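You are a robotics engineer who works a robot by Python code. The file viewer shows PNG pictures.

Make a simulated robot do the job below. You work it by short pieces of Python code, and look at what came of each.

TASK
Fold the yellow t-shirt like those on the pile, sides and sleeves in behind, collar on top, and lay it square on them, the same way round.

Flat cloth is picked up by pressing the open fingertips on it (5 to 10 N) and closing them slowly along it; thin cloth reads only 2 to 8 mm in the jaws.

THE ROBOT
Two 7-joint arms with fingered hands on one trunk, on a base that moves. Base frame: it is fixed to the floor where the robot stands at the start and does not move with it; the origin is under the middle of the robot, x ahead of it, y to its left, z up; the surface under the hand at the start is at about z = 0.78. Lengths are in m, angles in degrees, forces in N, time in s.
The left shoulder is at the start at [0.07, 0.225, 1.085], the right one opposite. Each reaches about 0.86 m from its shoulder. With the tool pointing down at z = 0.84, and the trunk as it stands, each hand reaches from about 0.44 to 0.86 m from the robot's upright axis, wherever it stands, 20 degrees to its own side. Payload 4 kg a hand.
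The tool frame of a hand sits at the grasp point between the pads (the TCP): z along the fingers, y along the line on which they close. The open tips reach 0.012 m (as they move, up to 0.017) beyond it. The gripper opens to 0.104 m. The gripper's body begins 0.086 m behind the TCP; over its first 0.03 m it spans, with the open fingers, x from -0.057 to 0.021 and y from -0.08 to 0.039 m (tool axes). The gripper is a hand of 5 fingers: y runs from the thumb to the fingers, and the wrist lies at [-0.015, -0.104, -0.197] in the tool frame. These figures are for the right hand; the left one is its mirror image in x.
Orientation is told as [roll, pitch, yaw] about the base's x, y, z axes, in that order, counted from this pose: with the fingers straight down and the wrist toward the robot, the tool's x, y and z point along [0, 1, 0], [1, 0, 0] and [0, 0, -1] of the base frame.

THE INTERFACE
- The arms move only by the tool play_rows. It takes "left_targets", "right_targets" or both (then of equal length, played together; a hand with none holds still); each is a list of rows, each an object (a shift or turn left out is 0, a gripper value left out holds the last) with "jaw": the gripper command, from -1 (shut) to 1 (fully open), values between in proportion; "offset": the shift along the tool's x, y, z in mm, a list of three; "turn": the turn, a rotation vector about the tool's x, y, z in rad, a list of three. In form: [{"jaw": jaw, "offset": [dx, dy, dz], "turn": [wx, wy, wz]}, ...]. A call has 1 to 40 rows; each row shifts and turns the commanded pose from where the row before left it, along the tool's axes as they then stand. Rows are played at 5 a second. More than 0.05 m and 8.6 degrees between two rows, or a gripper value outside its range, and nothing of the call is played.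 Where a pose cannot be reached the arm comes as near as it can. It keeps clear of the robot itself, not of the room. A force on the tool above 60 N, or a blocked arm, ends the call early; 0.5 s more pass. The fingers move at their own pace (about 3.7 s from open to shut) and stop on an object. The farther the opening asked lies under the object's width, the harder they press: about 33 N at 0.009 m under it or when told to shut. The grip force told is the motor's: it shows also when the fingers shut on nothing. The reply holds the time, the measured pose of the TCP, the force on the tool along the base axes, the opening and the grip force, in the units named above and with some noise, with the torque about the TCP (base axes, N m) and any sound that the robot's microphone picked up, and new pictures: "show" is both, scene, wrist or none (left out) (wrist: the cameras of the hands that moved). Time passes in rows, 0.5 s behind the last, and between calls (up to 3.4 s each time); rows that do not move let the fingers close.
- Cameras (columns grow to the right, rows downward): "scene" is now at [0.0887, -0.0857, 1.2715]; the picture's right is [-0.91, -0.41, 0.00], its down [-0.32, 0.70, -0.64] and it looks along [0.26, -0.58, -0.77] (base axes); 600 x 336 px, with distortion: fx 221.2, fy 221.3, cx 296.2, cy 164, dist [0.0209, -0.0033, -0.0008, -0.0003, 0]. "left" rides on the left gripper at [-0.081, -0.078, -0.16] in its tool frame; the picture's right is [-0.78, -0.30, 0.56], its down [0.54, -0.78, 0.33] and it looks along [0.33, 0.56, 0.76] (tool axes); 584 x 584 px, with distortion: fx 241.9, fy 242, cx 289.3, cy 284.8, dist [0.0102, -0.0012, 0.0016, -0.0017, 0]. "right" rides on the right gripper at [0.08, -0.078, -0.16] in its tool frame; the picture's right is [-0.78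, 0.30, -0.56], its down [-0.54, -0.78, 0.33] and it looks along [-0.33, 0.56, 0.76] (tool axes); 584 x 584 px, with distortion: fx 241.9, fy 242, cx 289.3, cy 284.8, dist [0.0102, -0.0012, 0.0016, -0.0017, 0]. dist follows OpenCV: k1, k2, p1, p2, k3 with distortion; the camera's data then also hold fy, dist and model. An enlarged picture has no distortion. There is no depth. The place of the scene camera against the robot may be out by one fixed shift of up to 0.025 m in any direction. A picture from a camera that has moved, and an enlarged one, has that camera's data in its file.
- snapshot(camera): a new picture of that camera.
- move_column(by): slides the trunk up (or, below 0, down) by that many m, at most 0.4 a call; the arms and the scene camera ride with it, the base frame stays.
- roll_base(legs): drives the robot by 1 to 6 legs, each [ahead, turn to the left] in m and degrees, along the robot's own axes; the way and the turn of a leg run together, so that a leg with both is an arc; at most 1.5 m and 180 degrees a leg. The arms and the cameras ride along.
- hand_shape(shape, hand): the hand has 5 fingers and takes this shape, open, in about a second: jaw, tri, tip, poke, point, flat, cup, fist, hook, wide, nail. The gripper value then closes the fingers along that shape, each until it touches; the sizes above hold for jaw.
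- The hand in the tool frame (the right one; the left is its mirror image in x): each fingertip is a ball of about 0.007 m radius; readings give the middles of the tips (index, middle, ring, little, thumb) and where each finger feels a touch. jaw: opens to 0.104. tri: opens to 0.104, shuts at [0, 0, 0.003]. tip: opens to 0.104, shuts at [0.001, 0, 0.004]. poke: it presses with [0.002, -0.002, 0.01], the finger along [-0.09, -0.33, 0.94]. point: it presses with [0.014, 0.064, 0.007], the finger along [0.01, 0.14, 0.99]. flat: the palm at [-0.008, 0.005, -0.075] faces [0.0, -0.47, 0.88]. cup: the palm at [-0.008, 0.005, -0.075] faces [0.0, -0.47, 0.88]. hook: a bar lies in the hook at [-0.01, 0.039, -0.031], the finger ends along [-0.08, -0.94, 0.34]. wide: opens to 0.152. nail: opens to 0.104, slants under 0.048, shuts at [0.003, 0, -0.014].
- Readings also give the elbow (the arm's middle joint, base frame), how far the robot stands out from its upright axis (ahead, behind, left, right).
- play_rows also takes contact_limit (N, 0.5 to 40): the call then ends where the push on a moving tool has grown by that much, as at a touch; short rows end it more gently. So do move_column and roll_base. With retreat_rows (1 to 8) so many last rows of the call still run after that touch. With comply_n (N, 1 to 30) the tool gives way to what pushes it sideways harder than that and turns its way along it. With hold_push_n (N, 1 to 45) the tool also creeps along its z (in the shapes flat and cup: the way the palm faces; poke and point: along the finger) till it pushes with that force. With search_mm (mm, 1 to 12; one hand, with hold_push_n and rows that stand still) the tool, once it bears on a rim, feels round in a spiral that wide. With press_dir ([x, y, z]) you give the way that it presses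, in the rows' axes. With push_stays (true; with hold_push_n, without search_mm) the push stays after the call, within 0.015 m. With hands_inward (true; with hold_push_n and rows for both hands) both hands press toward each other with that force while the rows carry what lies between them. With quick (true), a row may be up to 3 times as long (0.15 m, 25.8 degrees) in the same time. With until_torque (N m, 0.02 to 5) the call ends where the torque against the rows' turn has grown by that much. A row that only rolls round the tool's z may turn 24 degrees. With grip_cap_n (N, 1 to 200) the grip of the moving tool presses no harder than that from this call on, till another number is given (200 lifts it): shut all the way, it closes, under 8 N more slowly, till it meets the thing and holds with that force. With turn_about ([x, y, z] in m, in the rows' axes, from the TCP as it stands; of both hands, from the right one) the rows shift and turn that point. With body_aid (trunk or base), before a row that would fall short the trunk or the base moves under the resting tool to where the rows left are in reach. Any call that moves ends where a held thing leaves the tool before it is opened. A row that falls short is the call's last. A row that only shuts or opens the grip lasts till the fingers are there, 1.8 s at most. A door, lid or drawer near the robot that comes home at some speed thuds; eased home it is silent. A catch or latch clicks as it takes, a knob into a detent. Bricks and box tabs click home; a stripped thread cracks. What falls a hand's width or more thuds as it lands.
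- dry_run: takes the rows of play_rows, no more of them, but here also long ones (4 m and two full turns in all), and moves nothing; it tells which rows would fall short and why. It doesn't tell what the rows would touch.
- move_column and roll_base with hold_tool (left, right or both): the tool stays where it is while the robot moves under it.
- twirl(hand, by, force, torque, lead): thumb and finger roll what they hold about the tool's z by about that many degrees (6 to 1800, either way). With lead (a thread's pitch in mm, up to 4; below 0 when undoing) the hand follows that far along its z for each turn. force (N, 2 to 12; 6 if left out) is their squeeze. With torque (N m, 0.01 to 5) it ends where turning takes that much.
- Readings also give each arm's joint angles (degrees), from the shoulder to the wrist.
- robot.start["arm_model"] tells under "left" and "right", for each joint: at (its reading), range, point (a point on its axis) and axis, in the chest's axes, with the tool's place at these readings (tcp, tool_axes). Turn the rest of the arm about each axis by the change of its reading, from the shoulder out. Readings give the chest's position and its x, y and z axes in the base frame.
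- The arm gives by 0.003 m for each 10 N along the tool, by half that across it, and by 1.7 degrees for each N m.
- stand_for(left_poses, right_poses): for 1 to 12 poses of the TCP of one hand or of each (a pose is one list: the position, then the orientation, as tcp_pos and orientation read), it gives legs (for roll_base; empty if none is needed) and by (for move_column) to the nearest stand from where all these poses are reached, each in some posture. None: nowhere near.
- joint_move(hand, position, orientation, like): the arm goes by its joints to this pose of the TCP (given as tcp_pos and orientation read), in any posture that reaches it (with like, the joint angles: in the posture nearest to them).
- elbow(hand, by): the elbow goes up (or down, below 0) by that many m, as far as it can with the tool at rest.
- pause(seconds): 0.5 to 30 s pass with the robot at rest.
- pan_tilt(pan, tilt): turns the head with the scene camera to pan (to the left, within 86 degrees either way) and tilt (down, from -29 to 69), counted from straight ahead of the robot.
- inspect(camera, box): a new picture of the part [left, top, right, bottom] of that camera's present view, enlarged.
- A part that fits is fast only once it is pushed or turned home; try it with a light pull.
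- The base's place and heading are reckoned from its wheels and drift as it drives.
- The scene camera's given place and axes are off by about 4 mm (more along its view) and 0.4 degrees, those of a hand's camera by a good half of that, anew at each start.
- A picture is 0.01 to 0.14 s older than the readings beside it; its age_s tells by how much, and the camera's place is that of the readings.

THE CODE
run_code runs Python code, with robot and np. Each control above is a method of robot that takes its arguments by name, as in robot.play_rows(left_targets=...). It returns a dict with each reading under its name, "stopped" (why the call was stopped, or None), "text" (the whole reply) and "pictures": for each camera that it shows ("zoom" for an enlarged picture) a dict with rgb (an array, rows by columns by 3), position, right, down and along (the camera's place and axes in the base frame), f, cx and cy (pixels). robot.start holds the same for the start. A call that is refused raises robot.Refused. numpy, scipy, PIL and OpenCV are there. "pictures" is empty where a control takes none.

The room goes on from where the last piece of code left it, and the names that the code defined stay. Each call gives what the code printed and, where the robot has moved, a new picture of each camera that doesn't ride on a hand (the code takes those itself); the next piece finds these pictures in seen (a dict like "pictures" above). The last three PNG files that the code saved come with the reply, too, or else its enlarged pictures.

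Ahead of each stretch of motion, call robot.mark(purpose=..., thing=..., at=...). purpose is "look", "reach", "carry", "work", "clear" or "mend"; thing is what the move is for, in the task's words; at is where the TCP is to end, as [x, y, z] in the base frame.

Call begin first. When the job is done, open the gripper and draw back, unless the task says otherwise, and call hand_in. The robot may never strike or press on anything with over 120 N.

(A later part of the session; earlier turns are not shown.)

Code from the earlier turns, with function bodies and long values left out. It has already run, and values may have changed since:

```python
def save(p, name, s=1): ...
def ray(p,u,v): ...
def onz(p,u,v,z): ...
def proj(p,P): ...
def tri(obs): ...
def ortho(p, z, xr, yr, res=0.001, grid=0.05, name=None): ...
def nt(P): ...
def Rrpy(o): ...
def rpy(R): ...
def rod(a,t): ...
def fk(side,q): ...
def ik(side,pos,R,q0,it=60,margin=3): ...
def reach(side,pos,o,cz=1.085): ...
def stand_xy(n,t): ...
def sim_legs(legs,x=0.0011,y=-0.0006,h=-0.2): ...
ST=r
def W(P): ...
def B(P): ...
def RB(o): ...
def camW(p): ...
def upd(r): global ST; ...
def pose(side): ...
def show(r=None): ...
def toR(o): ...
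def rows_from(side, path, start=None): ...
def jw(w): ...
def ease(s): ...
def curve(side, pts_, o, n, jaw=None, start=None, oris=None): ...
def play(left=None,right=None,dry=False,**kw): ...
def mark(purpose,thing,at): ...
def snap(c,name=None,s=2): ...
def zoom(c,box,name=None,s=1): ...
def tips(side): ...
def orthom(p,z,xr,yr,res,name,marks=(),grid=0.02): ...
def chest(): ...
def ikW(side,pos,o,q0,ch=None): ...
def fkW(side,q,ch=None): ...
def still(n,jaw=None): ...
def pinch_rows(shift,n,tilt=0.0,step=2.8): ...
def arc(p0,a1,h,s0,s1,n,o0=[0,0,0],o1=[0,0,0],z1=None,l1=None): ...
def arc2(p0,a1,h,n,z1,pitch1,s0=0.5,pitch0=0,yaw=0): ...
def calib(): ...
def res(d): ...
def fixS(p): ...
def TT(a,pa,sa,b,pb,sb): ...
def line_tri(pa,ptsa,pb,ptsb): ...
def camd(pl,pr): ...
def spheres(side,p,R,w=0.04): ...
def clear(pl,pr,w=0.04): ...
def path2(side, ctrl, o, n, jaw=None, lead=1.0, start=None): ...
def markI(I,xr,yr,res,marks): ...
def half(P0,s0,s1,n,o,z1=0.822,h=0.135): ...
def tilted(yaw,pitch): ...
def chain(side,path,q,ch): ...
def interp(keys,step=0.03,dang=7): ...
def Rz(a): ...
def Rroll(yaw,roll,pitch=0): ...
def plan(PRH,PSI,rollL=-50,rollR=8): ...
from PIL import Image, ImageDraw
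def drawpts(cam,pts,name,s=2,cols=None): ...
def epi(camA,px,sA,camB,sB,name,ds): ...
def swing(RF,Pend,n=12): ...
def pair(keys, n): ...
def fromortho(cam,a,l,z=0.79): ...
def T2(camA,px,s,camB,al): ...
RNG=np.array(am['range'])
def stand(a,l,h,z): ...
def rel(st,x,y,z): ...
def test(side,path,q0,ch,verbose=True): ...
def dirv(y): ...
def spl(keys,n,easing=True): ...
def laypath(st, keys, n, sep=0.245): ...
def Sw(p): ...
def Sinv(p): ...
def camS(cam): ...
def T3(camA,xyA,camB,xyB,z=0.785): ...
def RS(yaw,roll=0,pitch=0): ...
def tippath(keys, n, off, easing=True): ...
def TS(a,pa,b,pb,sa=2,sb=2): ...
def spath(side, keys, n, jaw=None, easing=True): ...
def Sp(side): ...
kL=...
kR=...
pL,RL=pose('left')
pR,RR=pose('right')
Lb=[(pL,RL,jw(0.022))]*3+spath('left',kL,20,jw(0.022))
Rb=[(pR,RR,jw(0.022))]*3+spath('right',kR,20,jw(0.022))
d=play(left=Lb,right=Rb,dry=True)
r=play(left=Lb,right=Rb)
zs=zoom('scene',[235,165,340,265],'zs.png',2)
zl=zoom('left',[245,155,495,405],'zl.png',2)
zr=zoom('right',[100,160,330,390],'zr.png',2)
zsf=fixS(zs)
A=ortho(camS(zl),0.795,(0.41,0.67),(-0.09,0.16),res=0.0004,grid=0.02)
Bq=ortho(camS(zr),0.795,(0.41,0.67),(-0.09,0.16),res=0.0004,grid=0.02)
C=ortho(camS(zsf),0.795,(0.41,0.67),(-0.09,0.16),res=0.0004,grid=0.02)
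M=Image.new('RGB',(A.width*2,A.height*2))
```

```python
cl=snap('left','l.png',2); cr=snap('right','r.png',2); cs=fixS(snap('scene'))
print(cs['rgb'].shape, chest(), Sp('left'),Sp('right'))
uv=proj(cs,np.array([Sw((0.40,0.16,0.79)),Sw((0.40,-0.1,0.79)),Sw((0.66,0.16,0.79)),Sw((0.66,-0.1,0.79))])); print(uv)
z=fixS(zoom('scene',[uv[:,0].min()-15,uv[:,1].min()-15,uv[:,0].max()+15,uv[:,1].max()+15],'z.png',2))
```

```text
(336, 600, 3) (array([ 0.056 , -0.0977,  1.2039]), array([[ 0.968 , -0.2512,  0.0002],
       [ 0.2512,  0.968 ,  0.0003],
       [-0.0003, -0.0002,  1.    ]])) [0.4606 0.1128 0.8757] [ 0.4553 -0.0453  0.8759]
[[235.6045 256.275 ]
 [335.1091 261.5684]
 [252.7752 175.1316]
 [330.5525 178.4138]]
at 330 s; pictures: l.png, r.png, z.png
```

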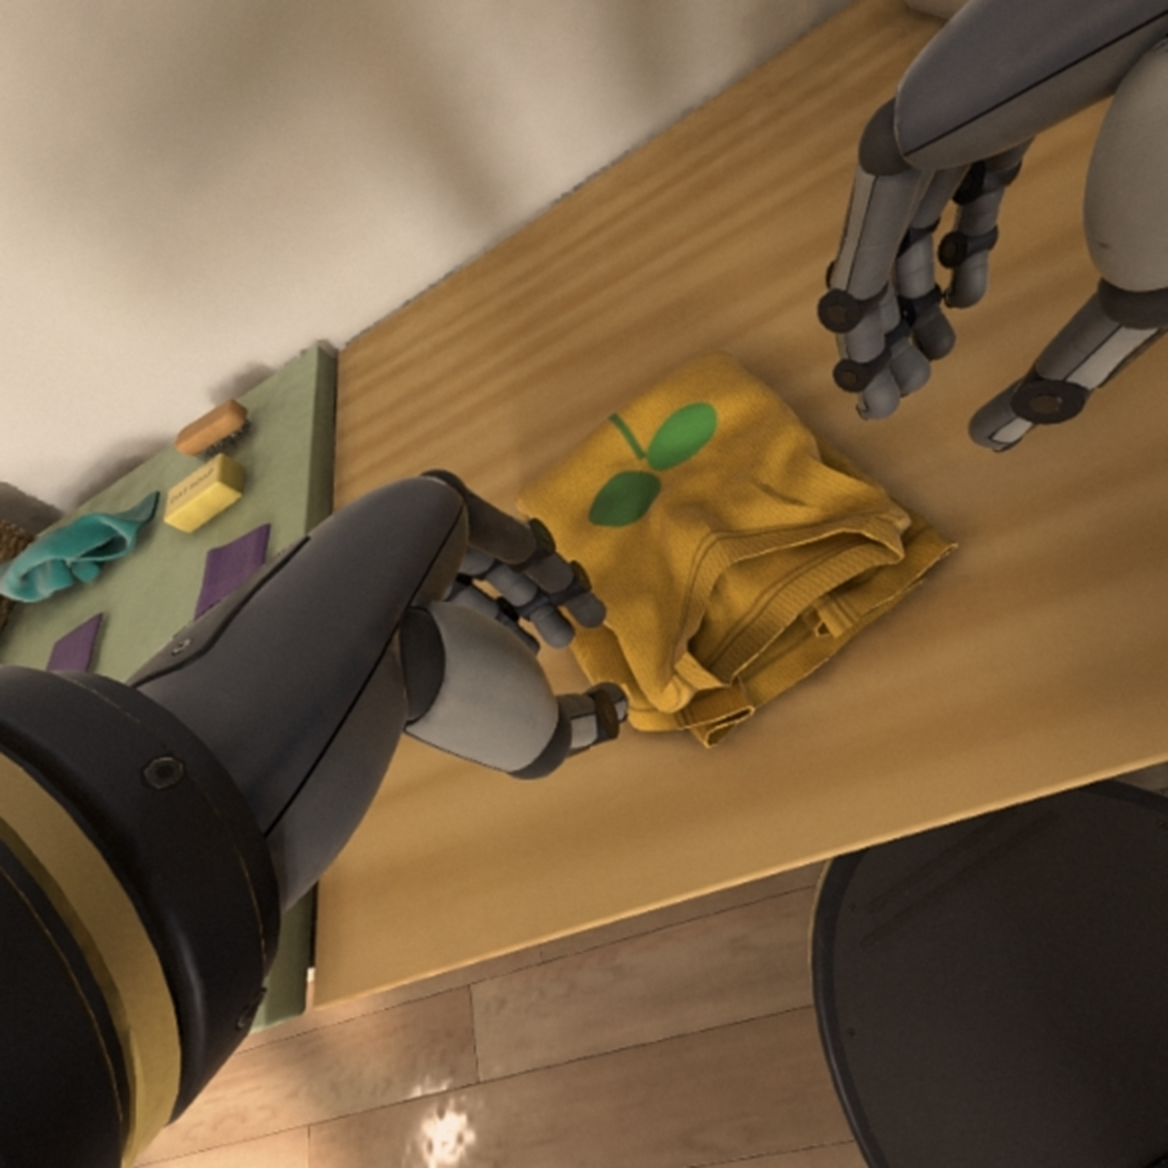

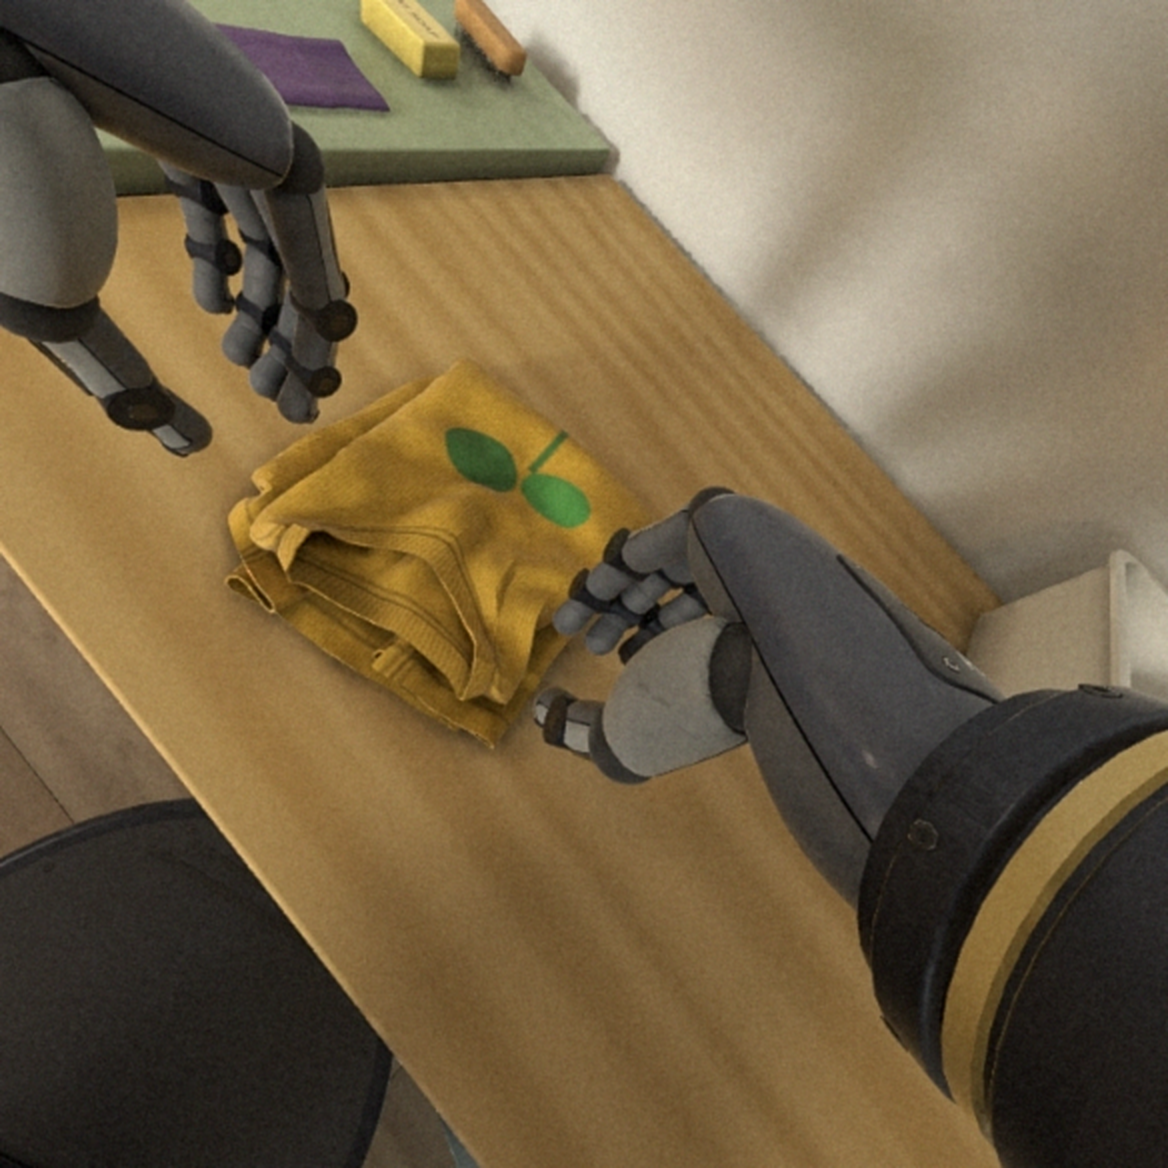

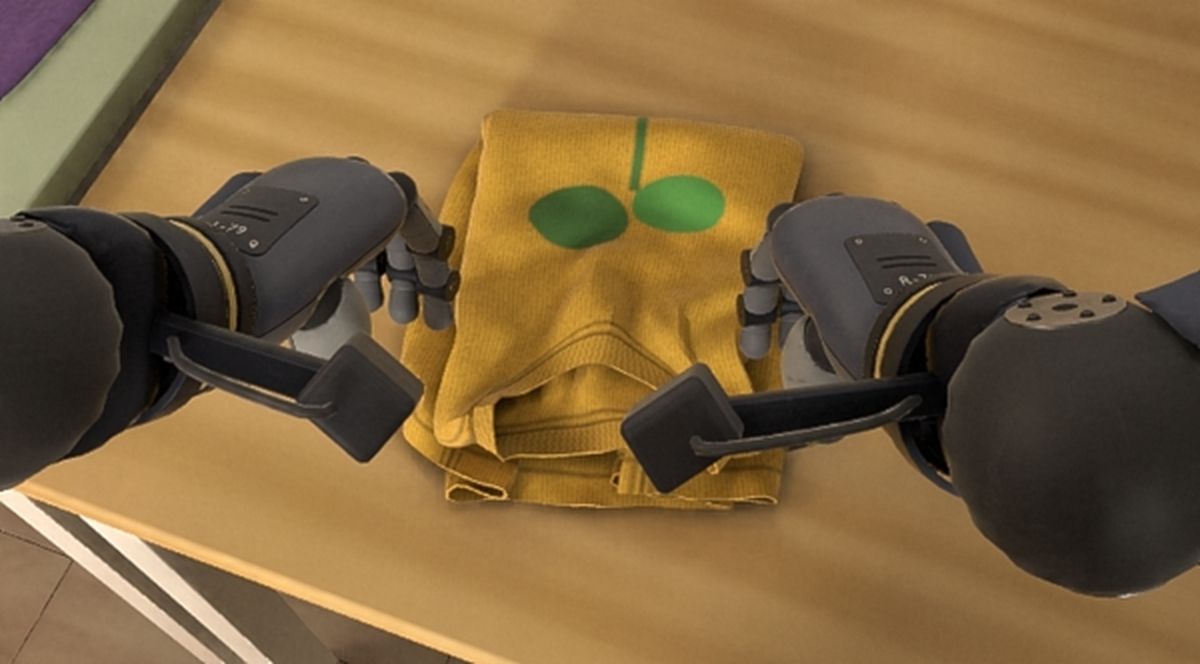

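```python
zl=zoom('left',[250,160,490,400],'zl.png',2); zr=zoom('right',[95,165,335,405],'zr.png',2)
print(zl['rgb'].shape)
A=ortho(camS(zl),0.787,(0.38,0.68),(-0.11,0.17),res=0.0004,grid=0.02); Bq=ortho(camS(zr),0.787,(0.38,0.68),(-0.11,0.17),res=0.0004,grid=0.02)
I=Image.new('RGB',(A.width*2,A.height)); I.paste(A,(0,0)); I.paste(Bq,(A.width,0)); I.save('o.png')
```

```text
(584, 584, 3)
at 330 s; pictures: zl.png, zr.png, o.png
```

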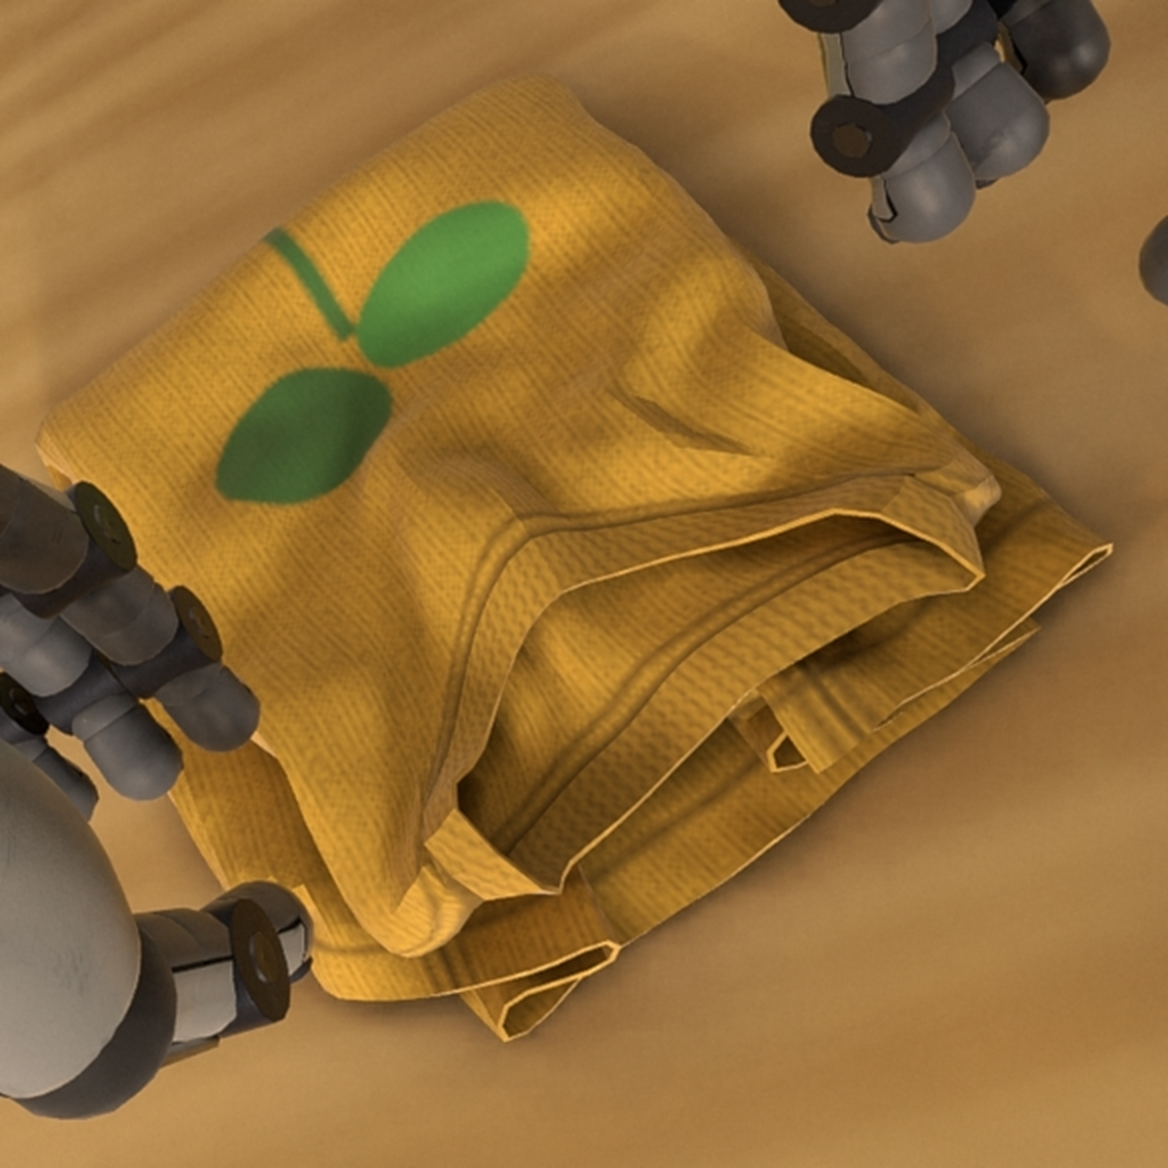

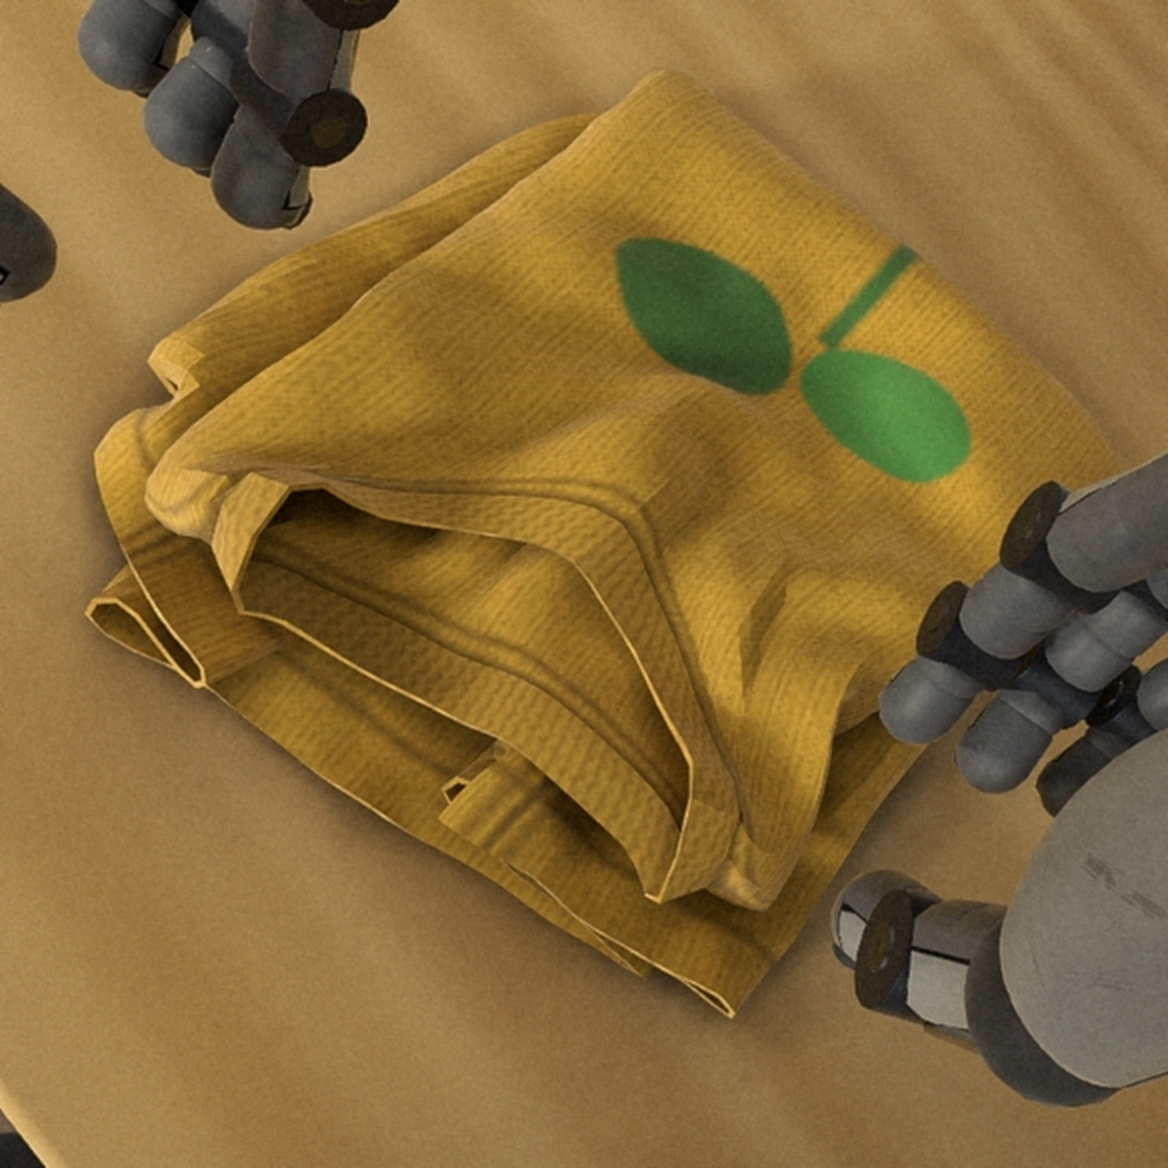

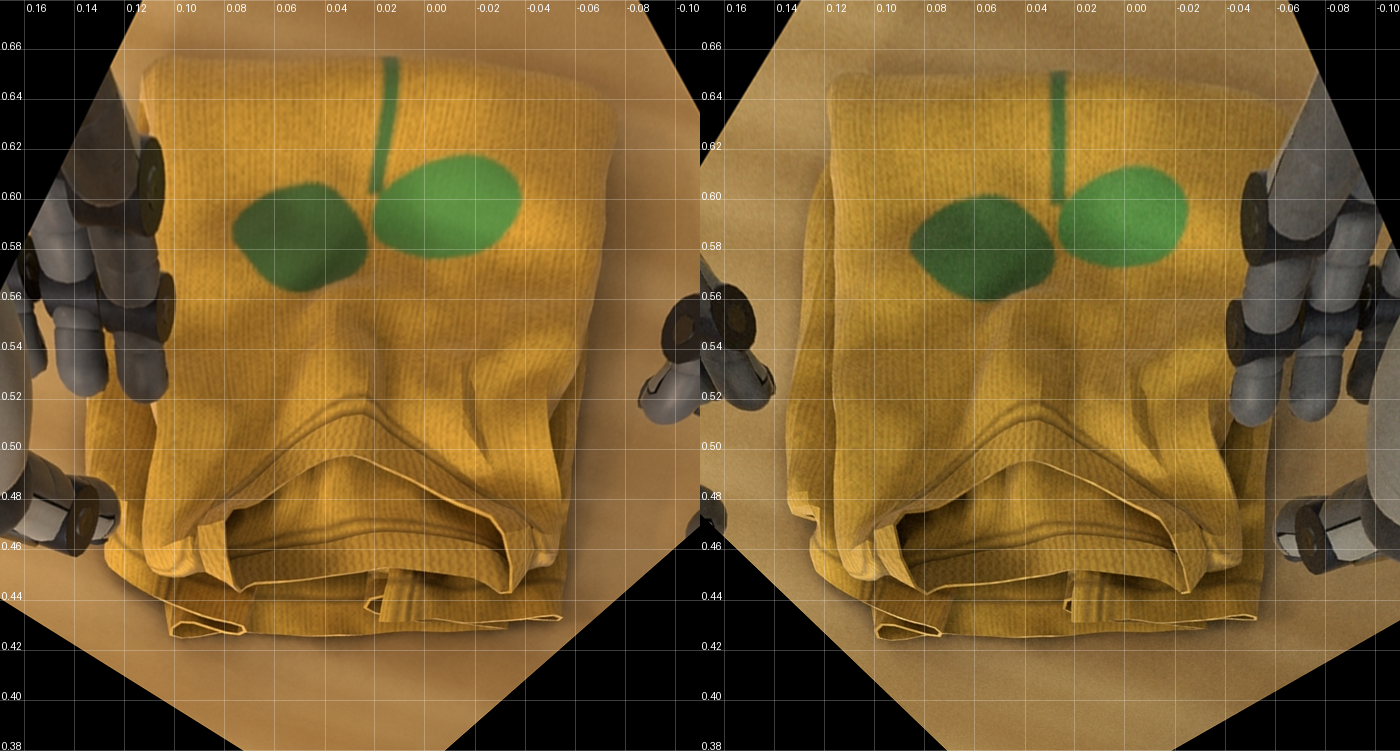

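```python
for nm,a,b in [('Lsh',(420,952),(152,505)),('Rsh',(998,492),(765,907)),('Lneck',(558,890),(240,610)),('Rneck',(982,577),(657,902)),('front collar',(560,595),(578,565)),('hemL',(507,1038),(87,612)),('hemR',(1112,548),(732,1016)),('stem',(345,338),(826,343))]:
    print(nm,TS(zl,a,zr,b))
WOP=0.06
def pinchpose(side,th,yaw,roll,pitch,zt=0.7975):
    R=RS(yaw,roll,pitch); off=np.array([0,-(WOP/2+0.008),0.002])
    return Sw((th[0],th[1],zt))-R@off,R
PL,RL=pinchpose('left',(0.456,0.098),-8,-13,-4.5); PR,RR=pinchpose('right',(0.458,-0.034),8,13,-4.5)
print(Sinv(PL),Sinv(PR))
for s,P_,R_ in (('left',PL,RL),('right',PR,RR)):
    sg=-1 if s=='left' else 1
    T=np.array([[0.006*sg,WOP/2+0.007,0.004],[-0.011*sg,WOP/2+0.007,0.005],[-0.028*sg,WOP/2+0.008,0.001],[0,-WOP/2-0.008,0.002]])
    print(s,np.round([Sinv(P_+R_@t) for t in T],4),'cam',np.round(Sinv(P_+R_@np.array([0.08*sg,-0.078,-0.16])),3))
print('clear now',clear([pose('left')],[pose('right')]),'pinch',clear([(PL,RL)],[(PR,RR)],0.06))
print(np.round(Sinv(cl['position']),3),np.round(Sinv(cr['position']),3))
print(RNG)
print(ST['left_fingertips'])
```

```text
Lsh (array([0.4486, 0.1054, 0.7928]), 0.0005)
Rsh (array([ 0.4512, -0.044 ,  0.7997]), 0.0002)
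Lneck (array([0.4389, 0.0746, 0.8027]), 0.0006)
Rneck (array([ 0.4368, -0.0239,  0.8096]), 0.0002)
front collar (array([0.4893, 0.033 , 0.8029]), 0.0008)
hemL (array([0.4274, 0.1021, 0.78  ]), 0.0004)
hemR (array([ 0.4313, -0.0516,  0.792 ]), 0.0)
stem (array([0.5877, 0.025 , 0.8021]), 0.0015)
[0.4934 0.0932 0.8024] [ 0.4954 -0.0292  0.8024]
left [[0.5292 0.0814 0.8028]
 [0.5319 0.0975 0.798 ]
 [0.5353 0.1146 0.7982]
 [0.456  0.098  0.7975]] cam [0.397 0.064 0.97 ]
right [[ 0.5312 -0.0174  0.8028]
 [ 0.5339 -0.0335  0.798 ]
 [ 0.5373 -0.0506  0.7982]
 [ 0.458  -0.034   0.7975]] cam [ 0.399 -0.     0.97 ]
clear now [0.041] pinch [0.017]
[0.373 0.08  1.047] [ 0.369 -0.008  1.047]
[[ -66.  170.]
 [ -23.  147.]
 [-147.  147.]
 [   2.  144.]
 [-164.  164.]
 [-115.  115.]
 [-172.  172.]]
[[-0.0065, 0.0187, 0.0041], [0.0116, 0.018, 0.0034], [0.0272, 0.0186, 0.0], [0.0428, 0.0196, -0.0124], [-0.0003, -0.0188, 0.0018]]
at 330 s; pictures: none, as the robot has not moved
```

```python
PL,RL=pinchpose('left',(0.457,0.098),-7,-12,-4.5); PR,RR=pinchpose('right',(0.459,-0.034),7,12,-4.5)
aL=Sinv(PL-RL[:,2]*0.022); aR=Sinv(PR-RR[:,2]*0.022)
pl=spath('left',[tuple(aL)+(-7,-12,-4.5)],8,jw(WOP)); pr=spath('right',[tuple(aR)+(7,12,-4.5)],8,jw(WOP))
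c=clear(pl,pr,0.06); print(c, clear([(PL,RL)],[(PR,RR)],0.06)); assert c.min()>0.005
r=play(pl+[(PL,RL,None)],pr+[(PR,RR,None)],dry=True)
if 'short' not in r['text'].lower() or 'no row' in r['text'].lower() or 'all' in r['text'].lower()[:40]:
    mark('reach','yellow t-shirt',PL)
    r=play(pl,pr)
    zl=zoom('left',[200,150,500,450],'zl.png',2); zr=zoom('right',[85,150,385,450],'zr.png',2)
    A=ortho(camS(zl),0.795,(0.38,0.68),(-0.11,0.17),res=0.0004,grid=0.02); Bq=ortho(camS(zr),0.795,(0.38,0.68),(-0.11,0.17),res=0.0004,grid=0.02)
    I=Image.new('RGB',(A.width*2,A.height)); I.paste(A,(0,0)); I.paste(Bq,(A.width,0)); I.save('o.png')
    for s in ('left','right'): print(np.round([Sinv(t) for t in tips(s)],4))
```

```text
[0.039 0.036 0.033 0.03  0.026 0.023 0.02  0.018] [0.009]
every row is in reach
left fingertips at the last pose, as now bent (base frame): [[0.308, -0.428, 0.801], [0.313, -0.412, 0.798], [0.318, -0.396, 0.798], [0.324, -0.379, 0.807], [0.274, -0.412, 0.798]]
right fingertips at the last pose, as now bent (base frame): [[0.293, -0.532, 0.802], [0.293, -0.549, 0.799], [0.293, -0.566, 0.799], [0.293, -0.584, 0.807], [0.256, -0.537, 0.798]]
t 332.3 stopped None
left pos [0.4212 0.0984 0.8241] rpy [-11.5  -4.5   7.4] F [ 1.  -0.1  0.3] w 0.06 gf 0.1 q [53.3, 50.7, -95.7, 130.9, 7.5, -65.6, 93.9] elb [0.179 0.418 1.069]
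right pos [ 0.4561 -0.0294  0.8239] rpy [12.1 -4.1 21.5] F [-0.1 -2.2  0.3] w 0.0587 gf 0.2 q [63.2, 36.6, -105.8, 126.8, 9.6, -72.4, 104.7] elb [ 0.462 -0.413  1.075]
stops so far: 1
[[0.5281 0.0871 0.8248]
 [0.5322 0.1038 0.8215]
 [0.5345 0.1204 0.8214]
 [0.5368 0.1379 0.8299]
 [0.4553 0.1024 0.8179]]
[[ 0.5306 -0.0225  0.8238]
 [ 0.5332 -0.0392  0.8204]
 [ 0.536  -0.056   0.8212]
 [ 0.5392 -0.0735  0.8297]
 [ 0.4579 -0.0382  0.8188]]
at 332 s; pictures: scene, zl.png, zr.png, o.png
```

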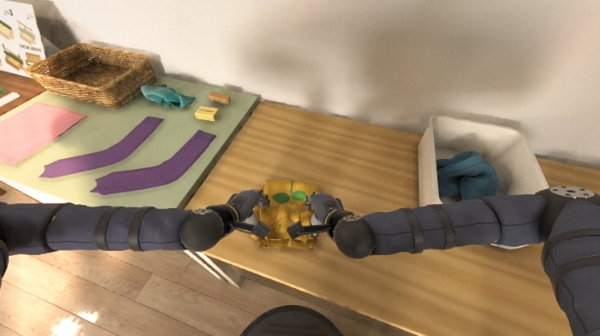

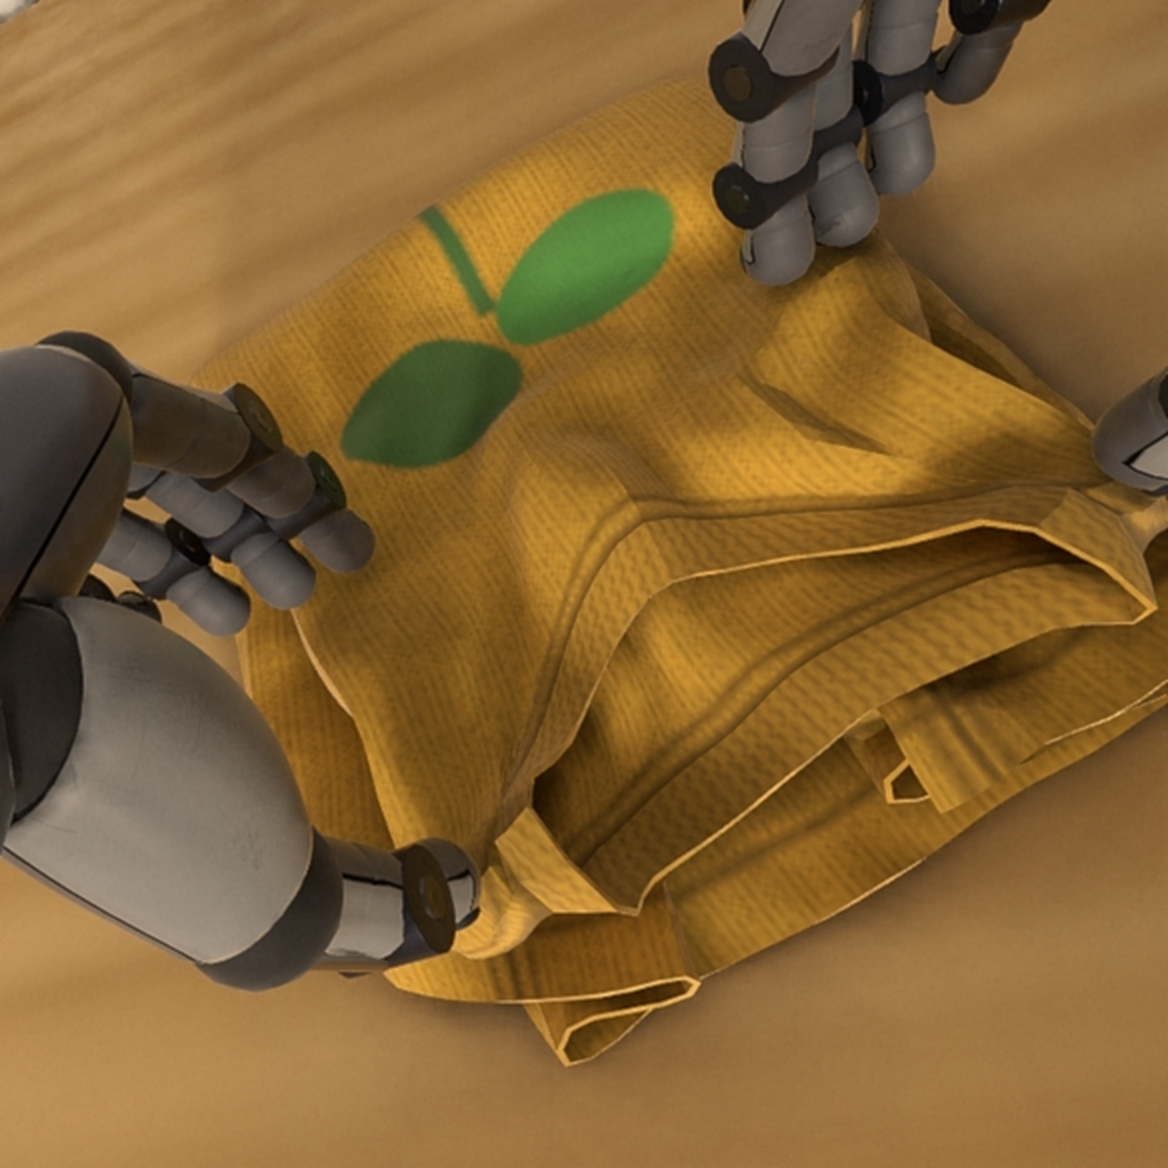

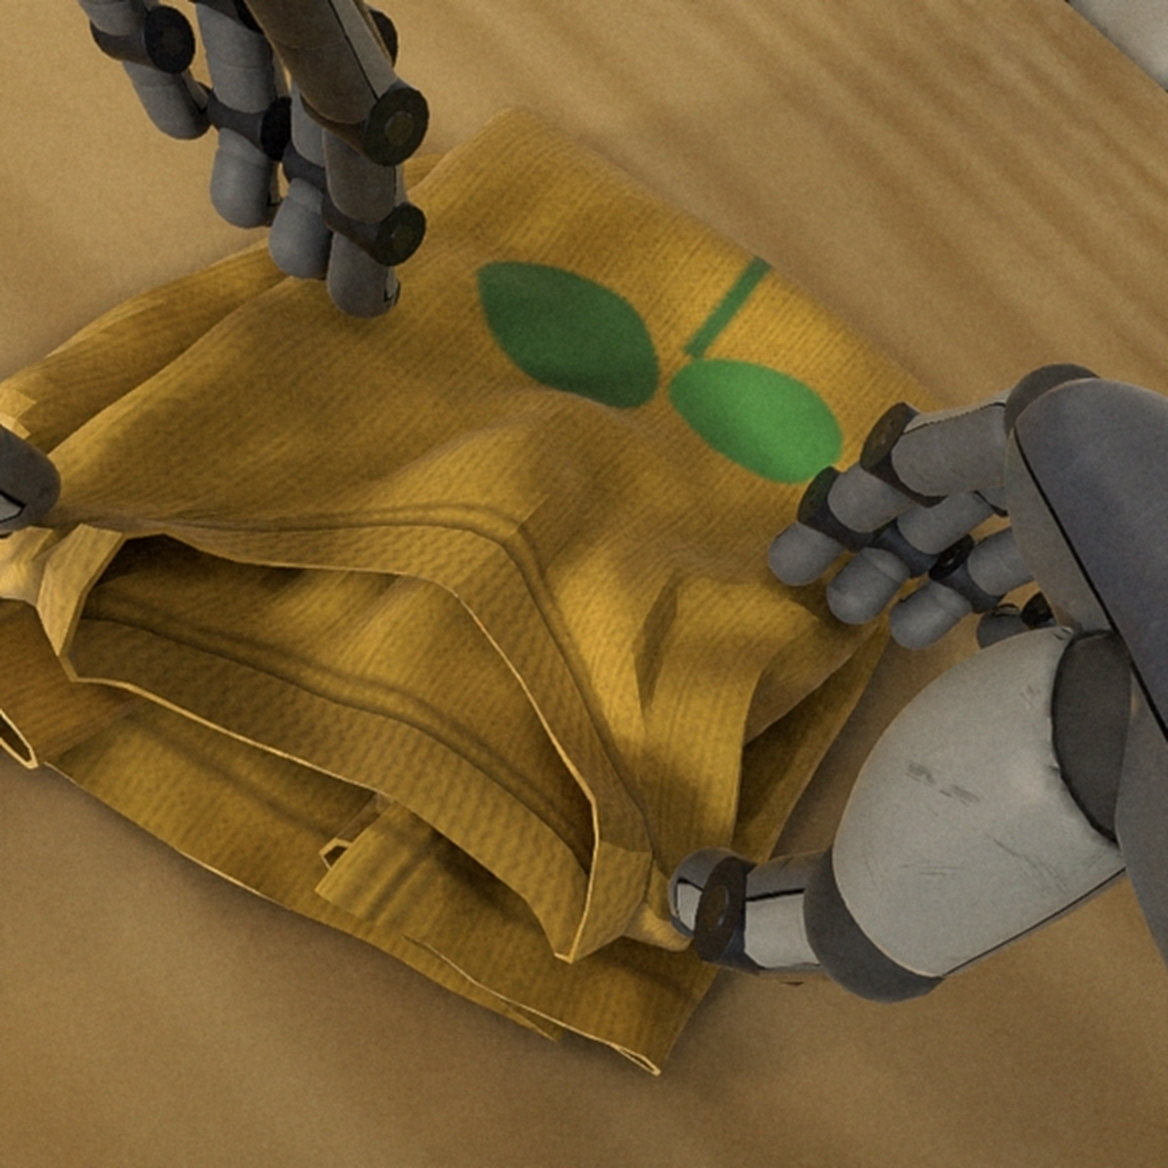

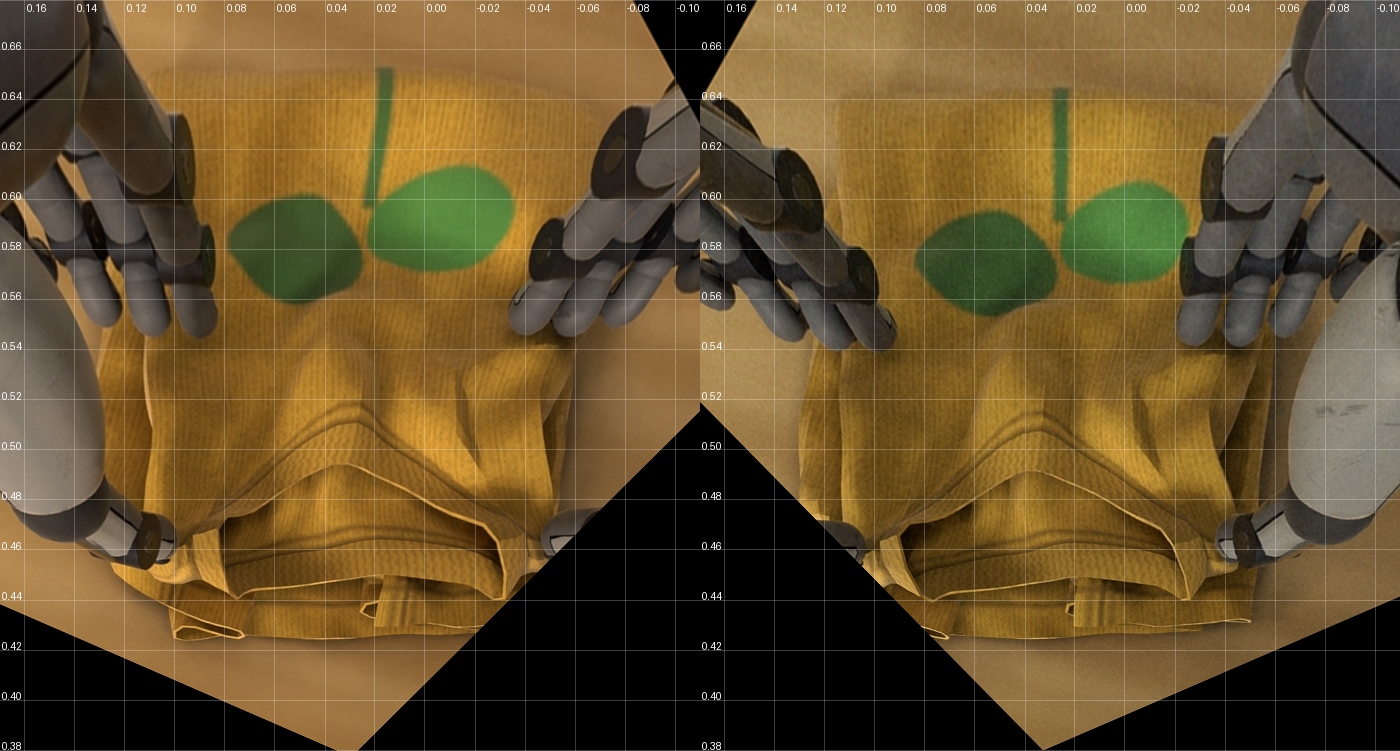

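```python
PL,RL=pinchpose('left',(0.458,0.097),-7,-12,-3.5); PR,RR=pinchpose('right',(0.460,-0.033),7,12,-3.5)
aL=Sinv(PL-RL[:,2]*0.005); aR=Sinv(PR-RR[:,2]*0.005)
pl=spath('left',[tuple(aL)+(-7,-12,-3.5)],4); pr=spath('right',[tuple(aR)+(7,12,-3.5)],4)
print(clear(pl,pr,0.06))
r=play(pl,pr)
r=upd(robot.play_rows(left_targets=still(6),right_targets=still(6),hold_push_n=8)); print(r['text'])
for s in ('left','right'): print(np.round([Sinv(t) for t in tips(s)],4))
zl=zoom('left',[200,130,550,480],'zl.png',2); zr=zoom('right',[35,130,385,480],'zr.png',2)
z=fixS(zoom('scene',[220,160,350,275],'z.png',2))
```

```text
[0.015 0.012 0.01  0.008]
t 333.8 stopped None
left pos [0.4237 0.0943 0.8068] rpy [-12.1  -3.6   7.7] F [-0.7  1.4  0.5] w 0.06 gf 0.1 q [52.5, 49.2, -96.9, 127.8, 6.4, -63.8, 95.4] elb [0.183 0.413 1.063]
right pos [ 0.4574 -0.0253  0.8075] rpy [12.2 -3.7 21.5] F [-0.  -0.2 -0.7] w 0.0587 gf 0.1 q [61.4, 35.6, -106.0, 123.8, 8.3, -70.7, 104.8] elb [ 0.46  -0.408  1.066]
stops so far: 1
time_s: 335.4
left_tcp_pos: [0.293, -0.4179, 0.8003]
left_orientation: [-12.1, -3.7, -15.9]
left_force: [-0.2, 1.8, 5.6]
left_mean force: [-0.05, 1.63, 4.57]
left_ft_torque: [0.27, 0.17, 0.23]
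left_width: 0.0593
left_finger_force: 0.0
left_shape: jaw
left_fingertips: [[-0.007, 0.0365, 0.0032], [0.011, 0.0375, 0.0034], [0.0275, 0.0377, 0.0002], [0.0431, 0.0384, -0.0116], [-0.0002, -0.0387, 0.0033]]
left_joint angles: [51.7, 48.6, -96.9, 126.6, 5.5, -63.4, 95.5]
left_elbow: [0.199, -0.031, 1.058]
right_tcp_pos: [0.2774, -0.5369, 0.7997]
right_orientation: [12.1, -4.1, -2.1]
right_force: [-1.5, -2.5, 7.8]
right_mean force: [-0.85, -1.37, 3.88]
right_ft_torque: [-0.08, -0.38, 0.0]
right_width: 0.06
right_finger_force: 0.1
right_shape: jaw
right_fingertips: [[0.0064, 0.0365, 0.0041], [-0.0114, 0.0367, 0.0029], [-0.0274, 0.0376, -0.0004], [-0.043, 0.0393, -0.0123], [-0.0006, -0.0379, 0.0034]]
right_joint angles: [60.3, 34.9, -106.1, 122.3, 7.0, -70.2, 105.0]
right_elbow: [0.124, -0.887, 1.06]
left joints allow a turn about the tool's z of: [340.0, -100.0]
right joints allow a turn about the tool's z of: [90.0, -350.0]
trunk travel left (down, up): [-0.699, 0.241]
robot x, y, heading: [-0.1167, -0.4455, -9.0]
stands out: [0.48, 0.27, 0.53, 0.47]
chest position: [-0.1222, -0.4451, 1.2047]
chest axes: [[0.9876, -0.1573, 0.001], [0.1573, 0.9876, 0.0001], [-0.001, 0.0001, 1.0]]
head pan, tilt: [2.9, 52.0]
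stops so far: 1
[[0.5304 0.0804 0.801 ]
 [0.5338 0.0977 0.7971]
 [0.536  0.1143 0.7968]
 [0.5383 0.1319 0.8051]
 [0.4568 0.0959 0.7946]]
[[ 0.5338 -0.0163  0.7996]
 [ 0.5364 -0.0337  0.7971]
 [ 0.5392 -0.0498  0.797 ]
 [ 0.5425 -0.0673  0.8055]
 [ 0.4611 -0.0322  0.7935]]
at 335 s; pictures: scene, zl.png, zr.png, z.png
```

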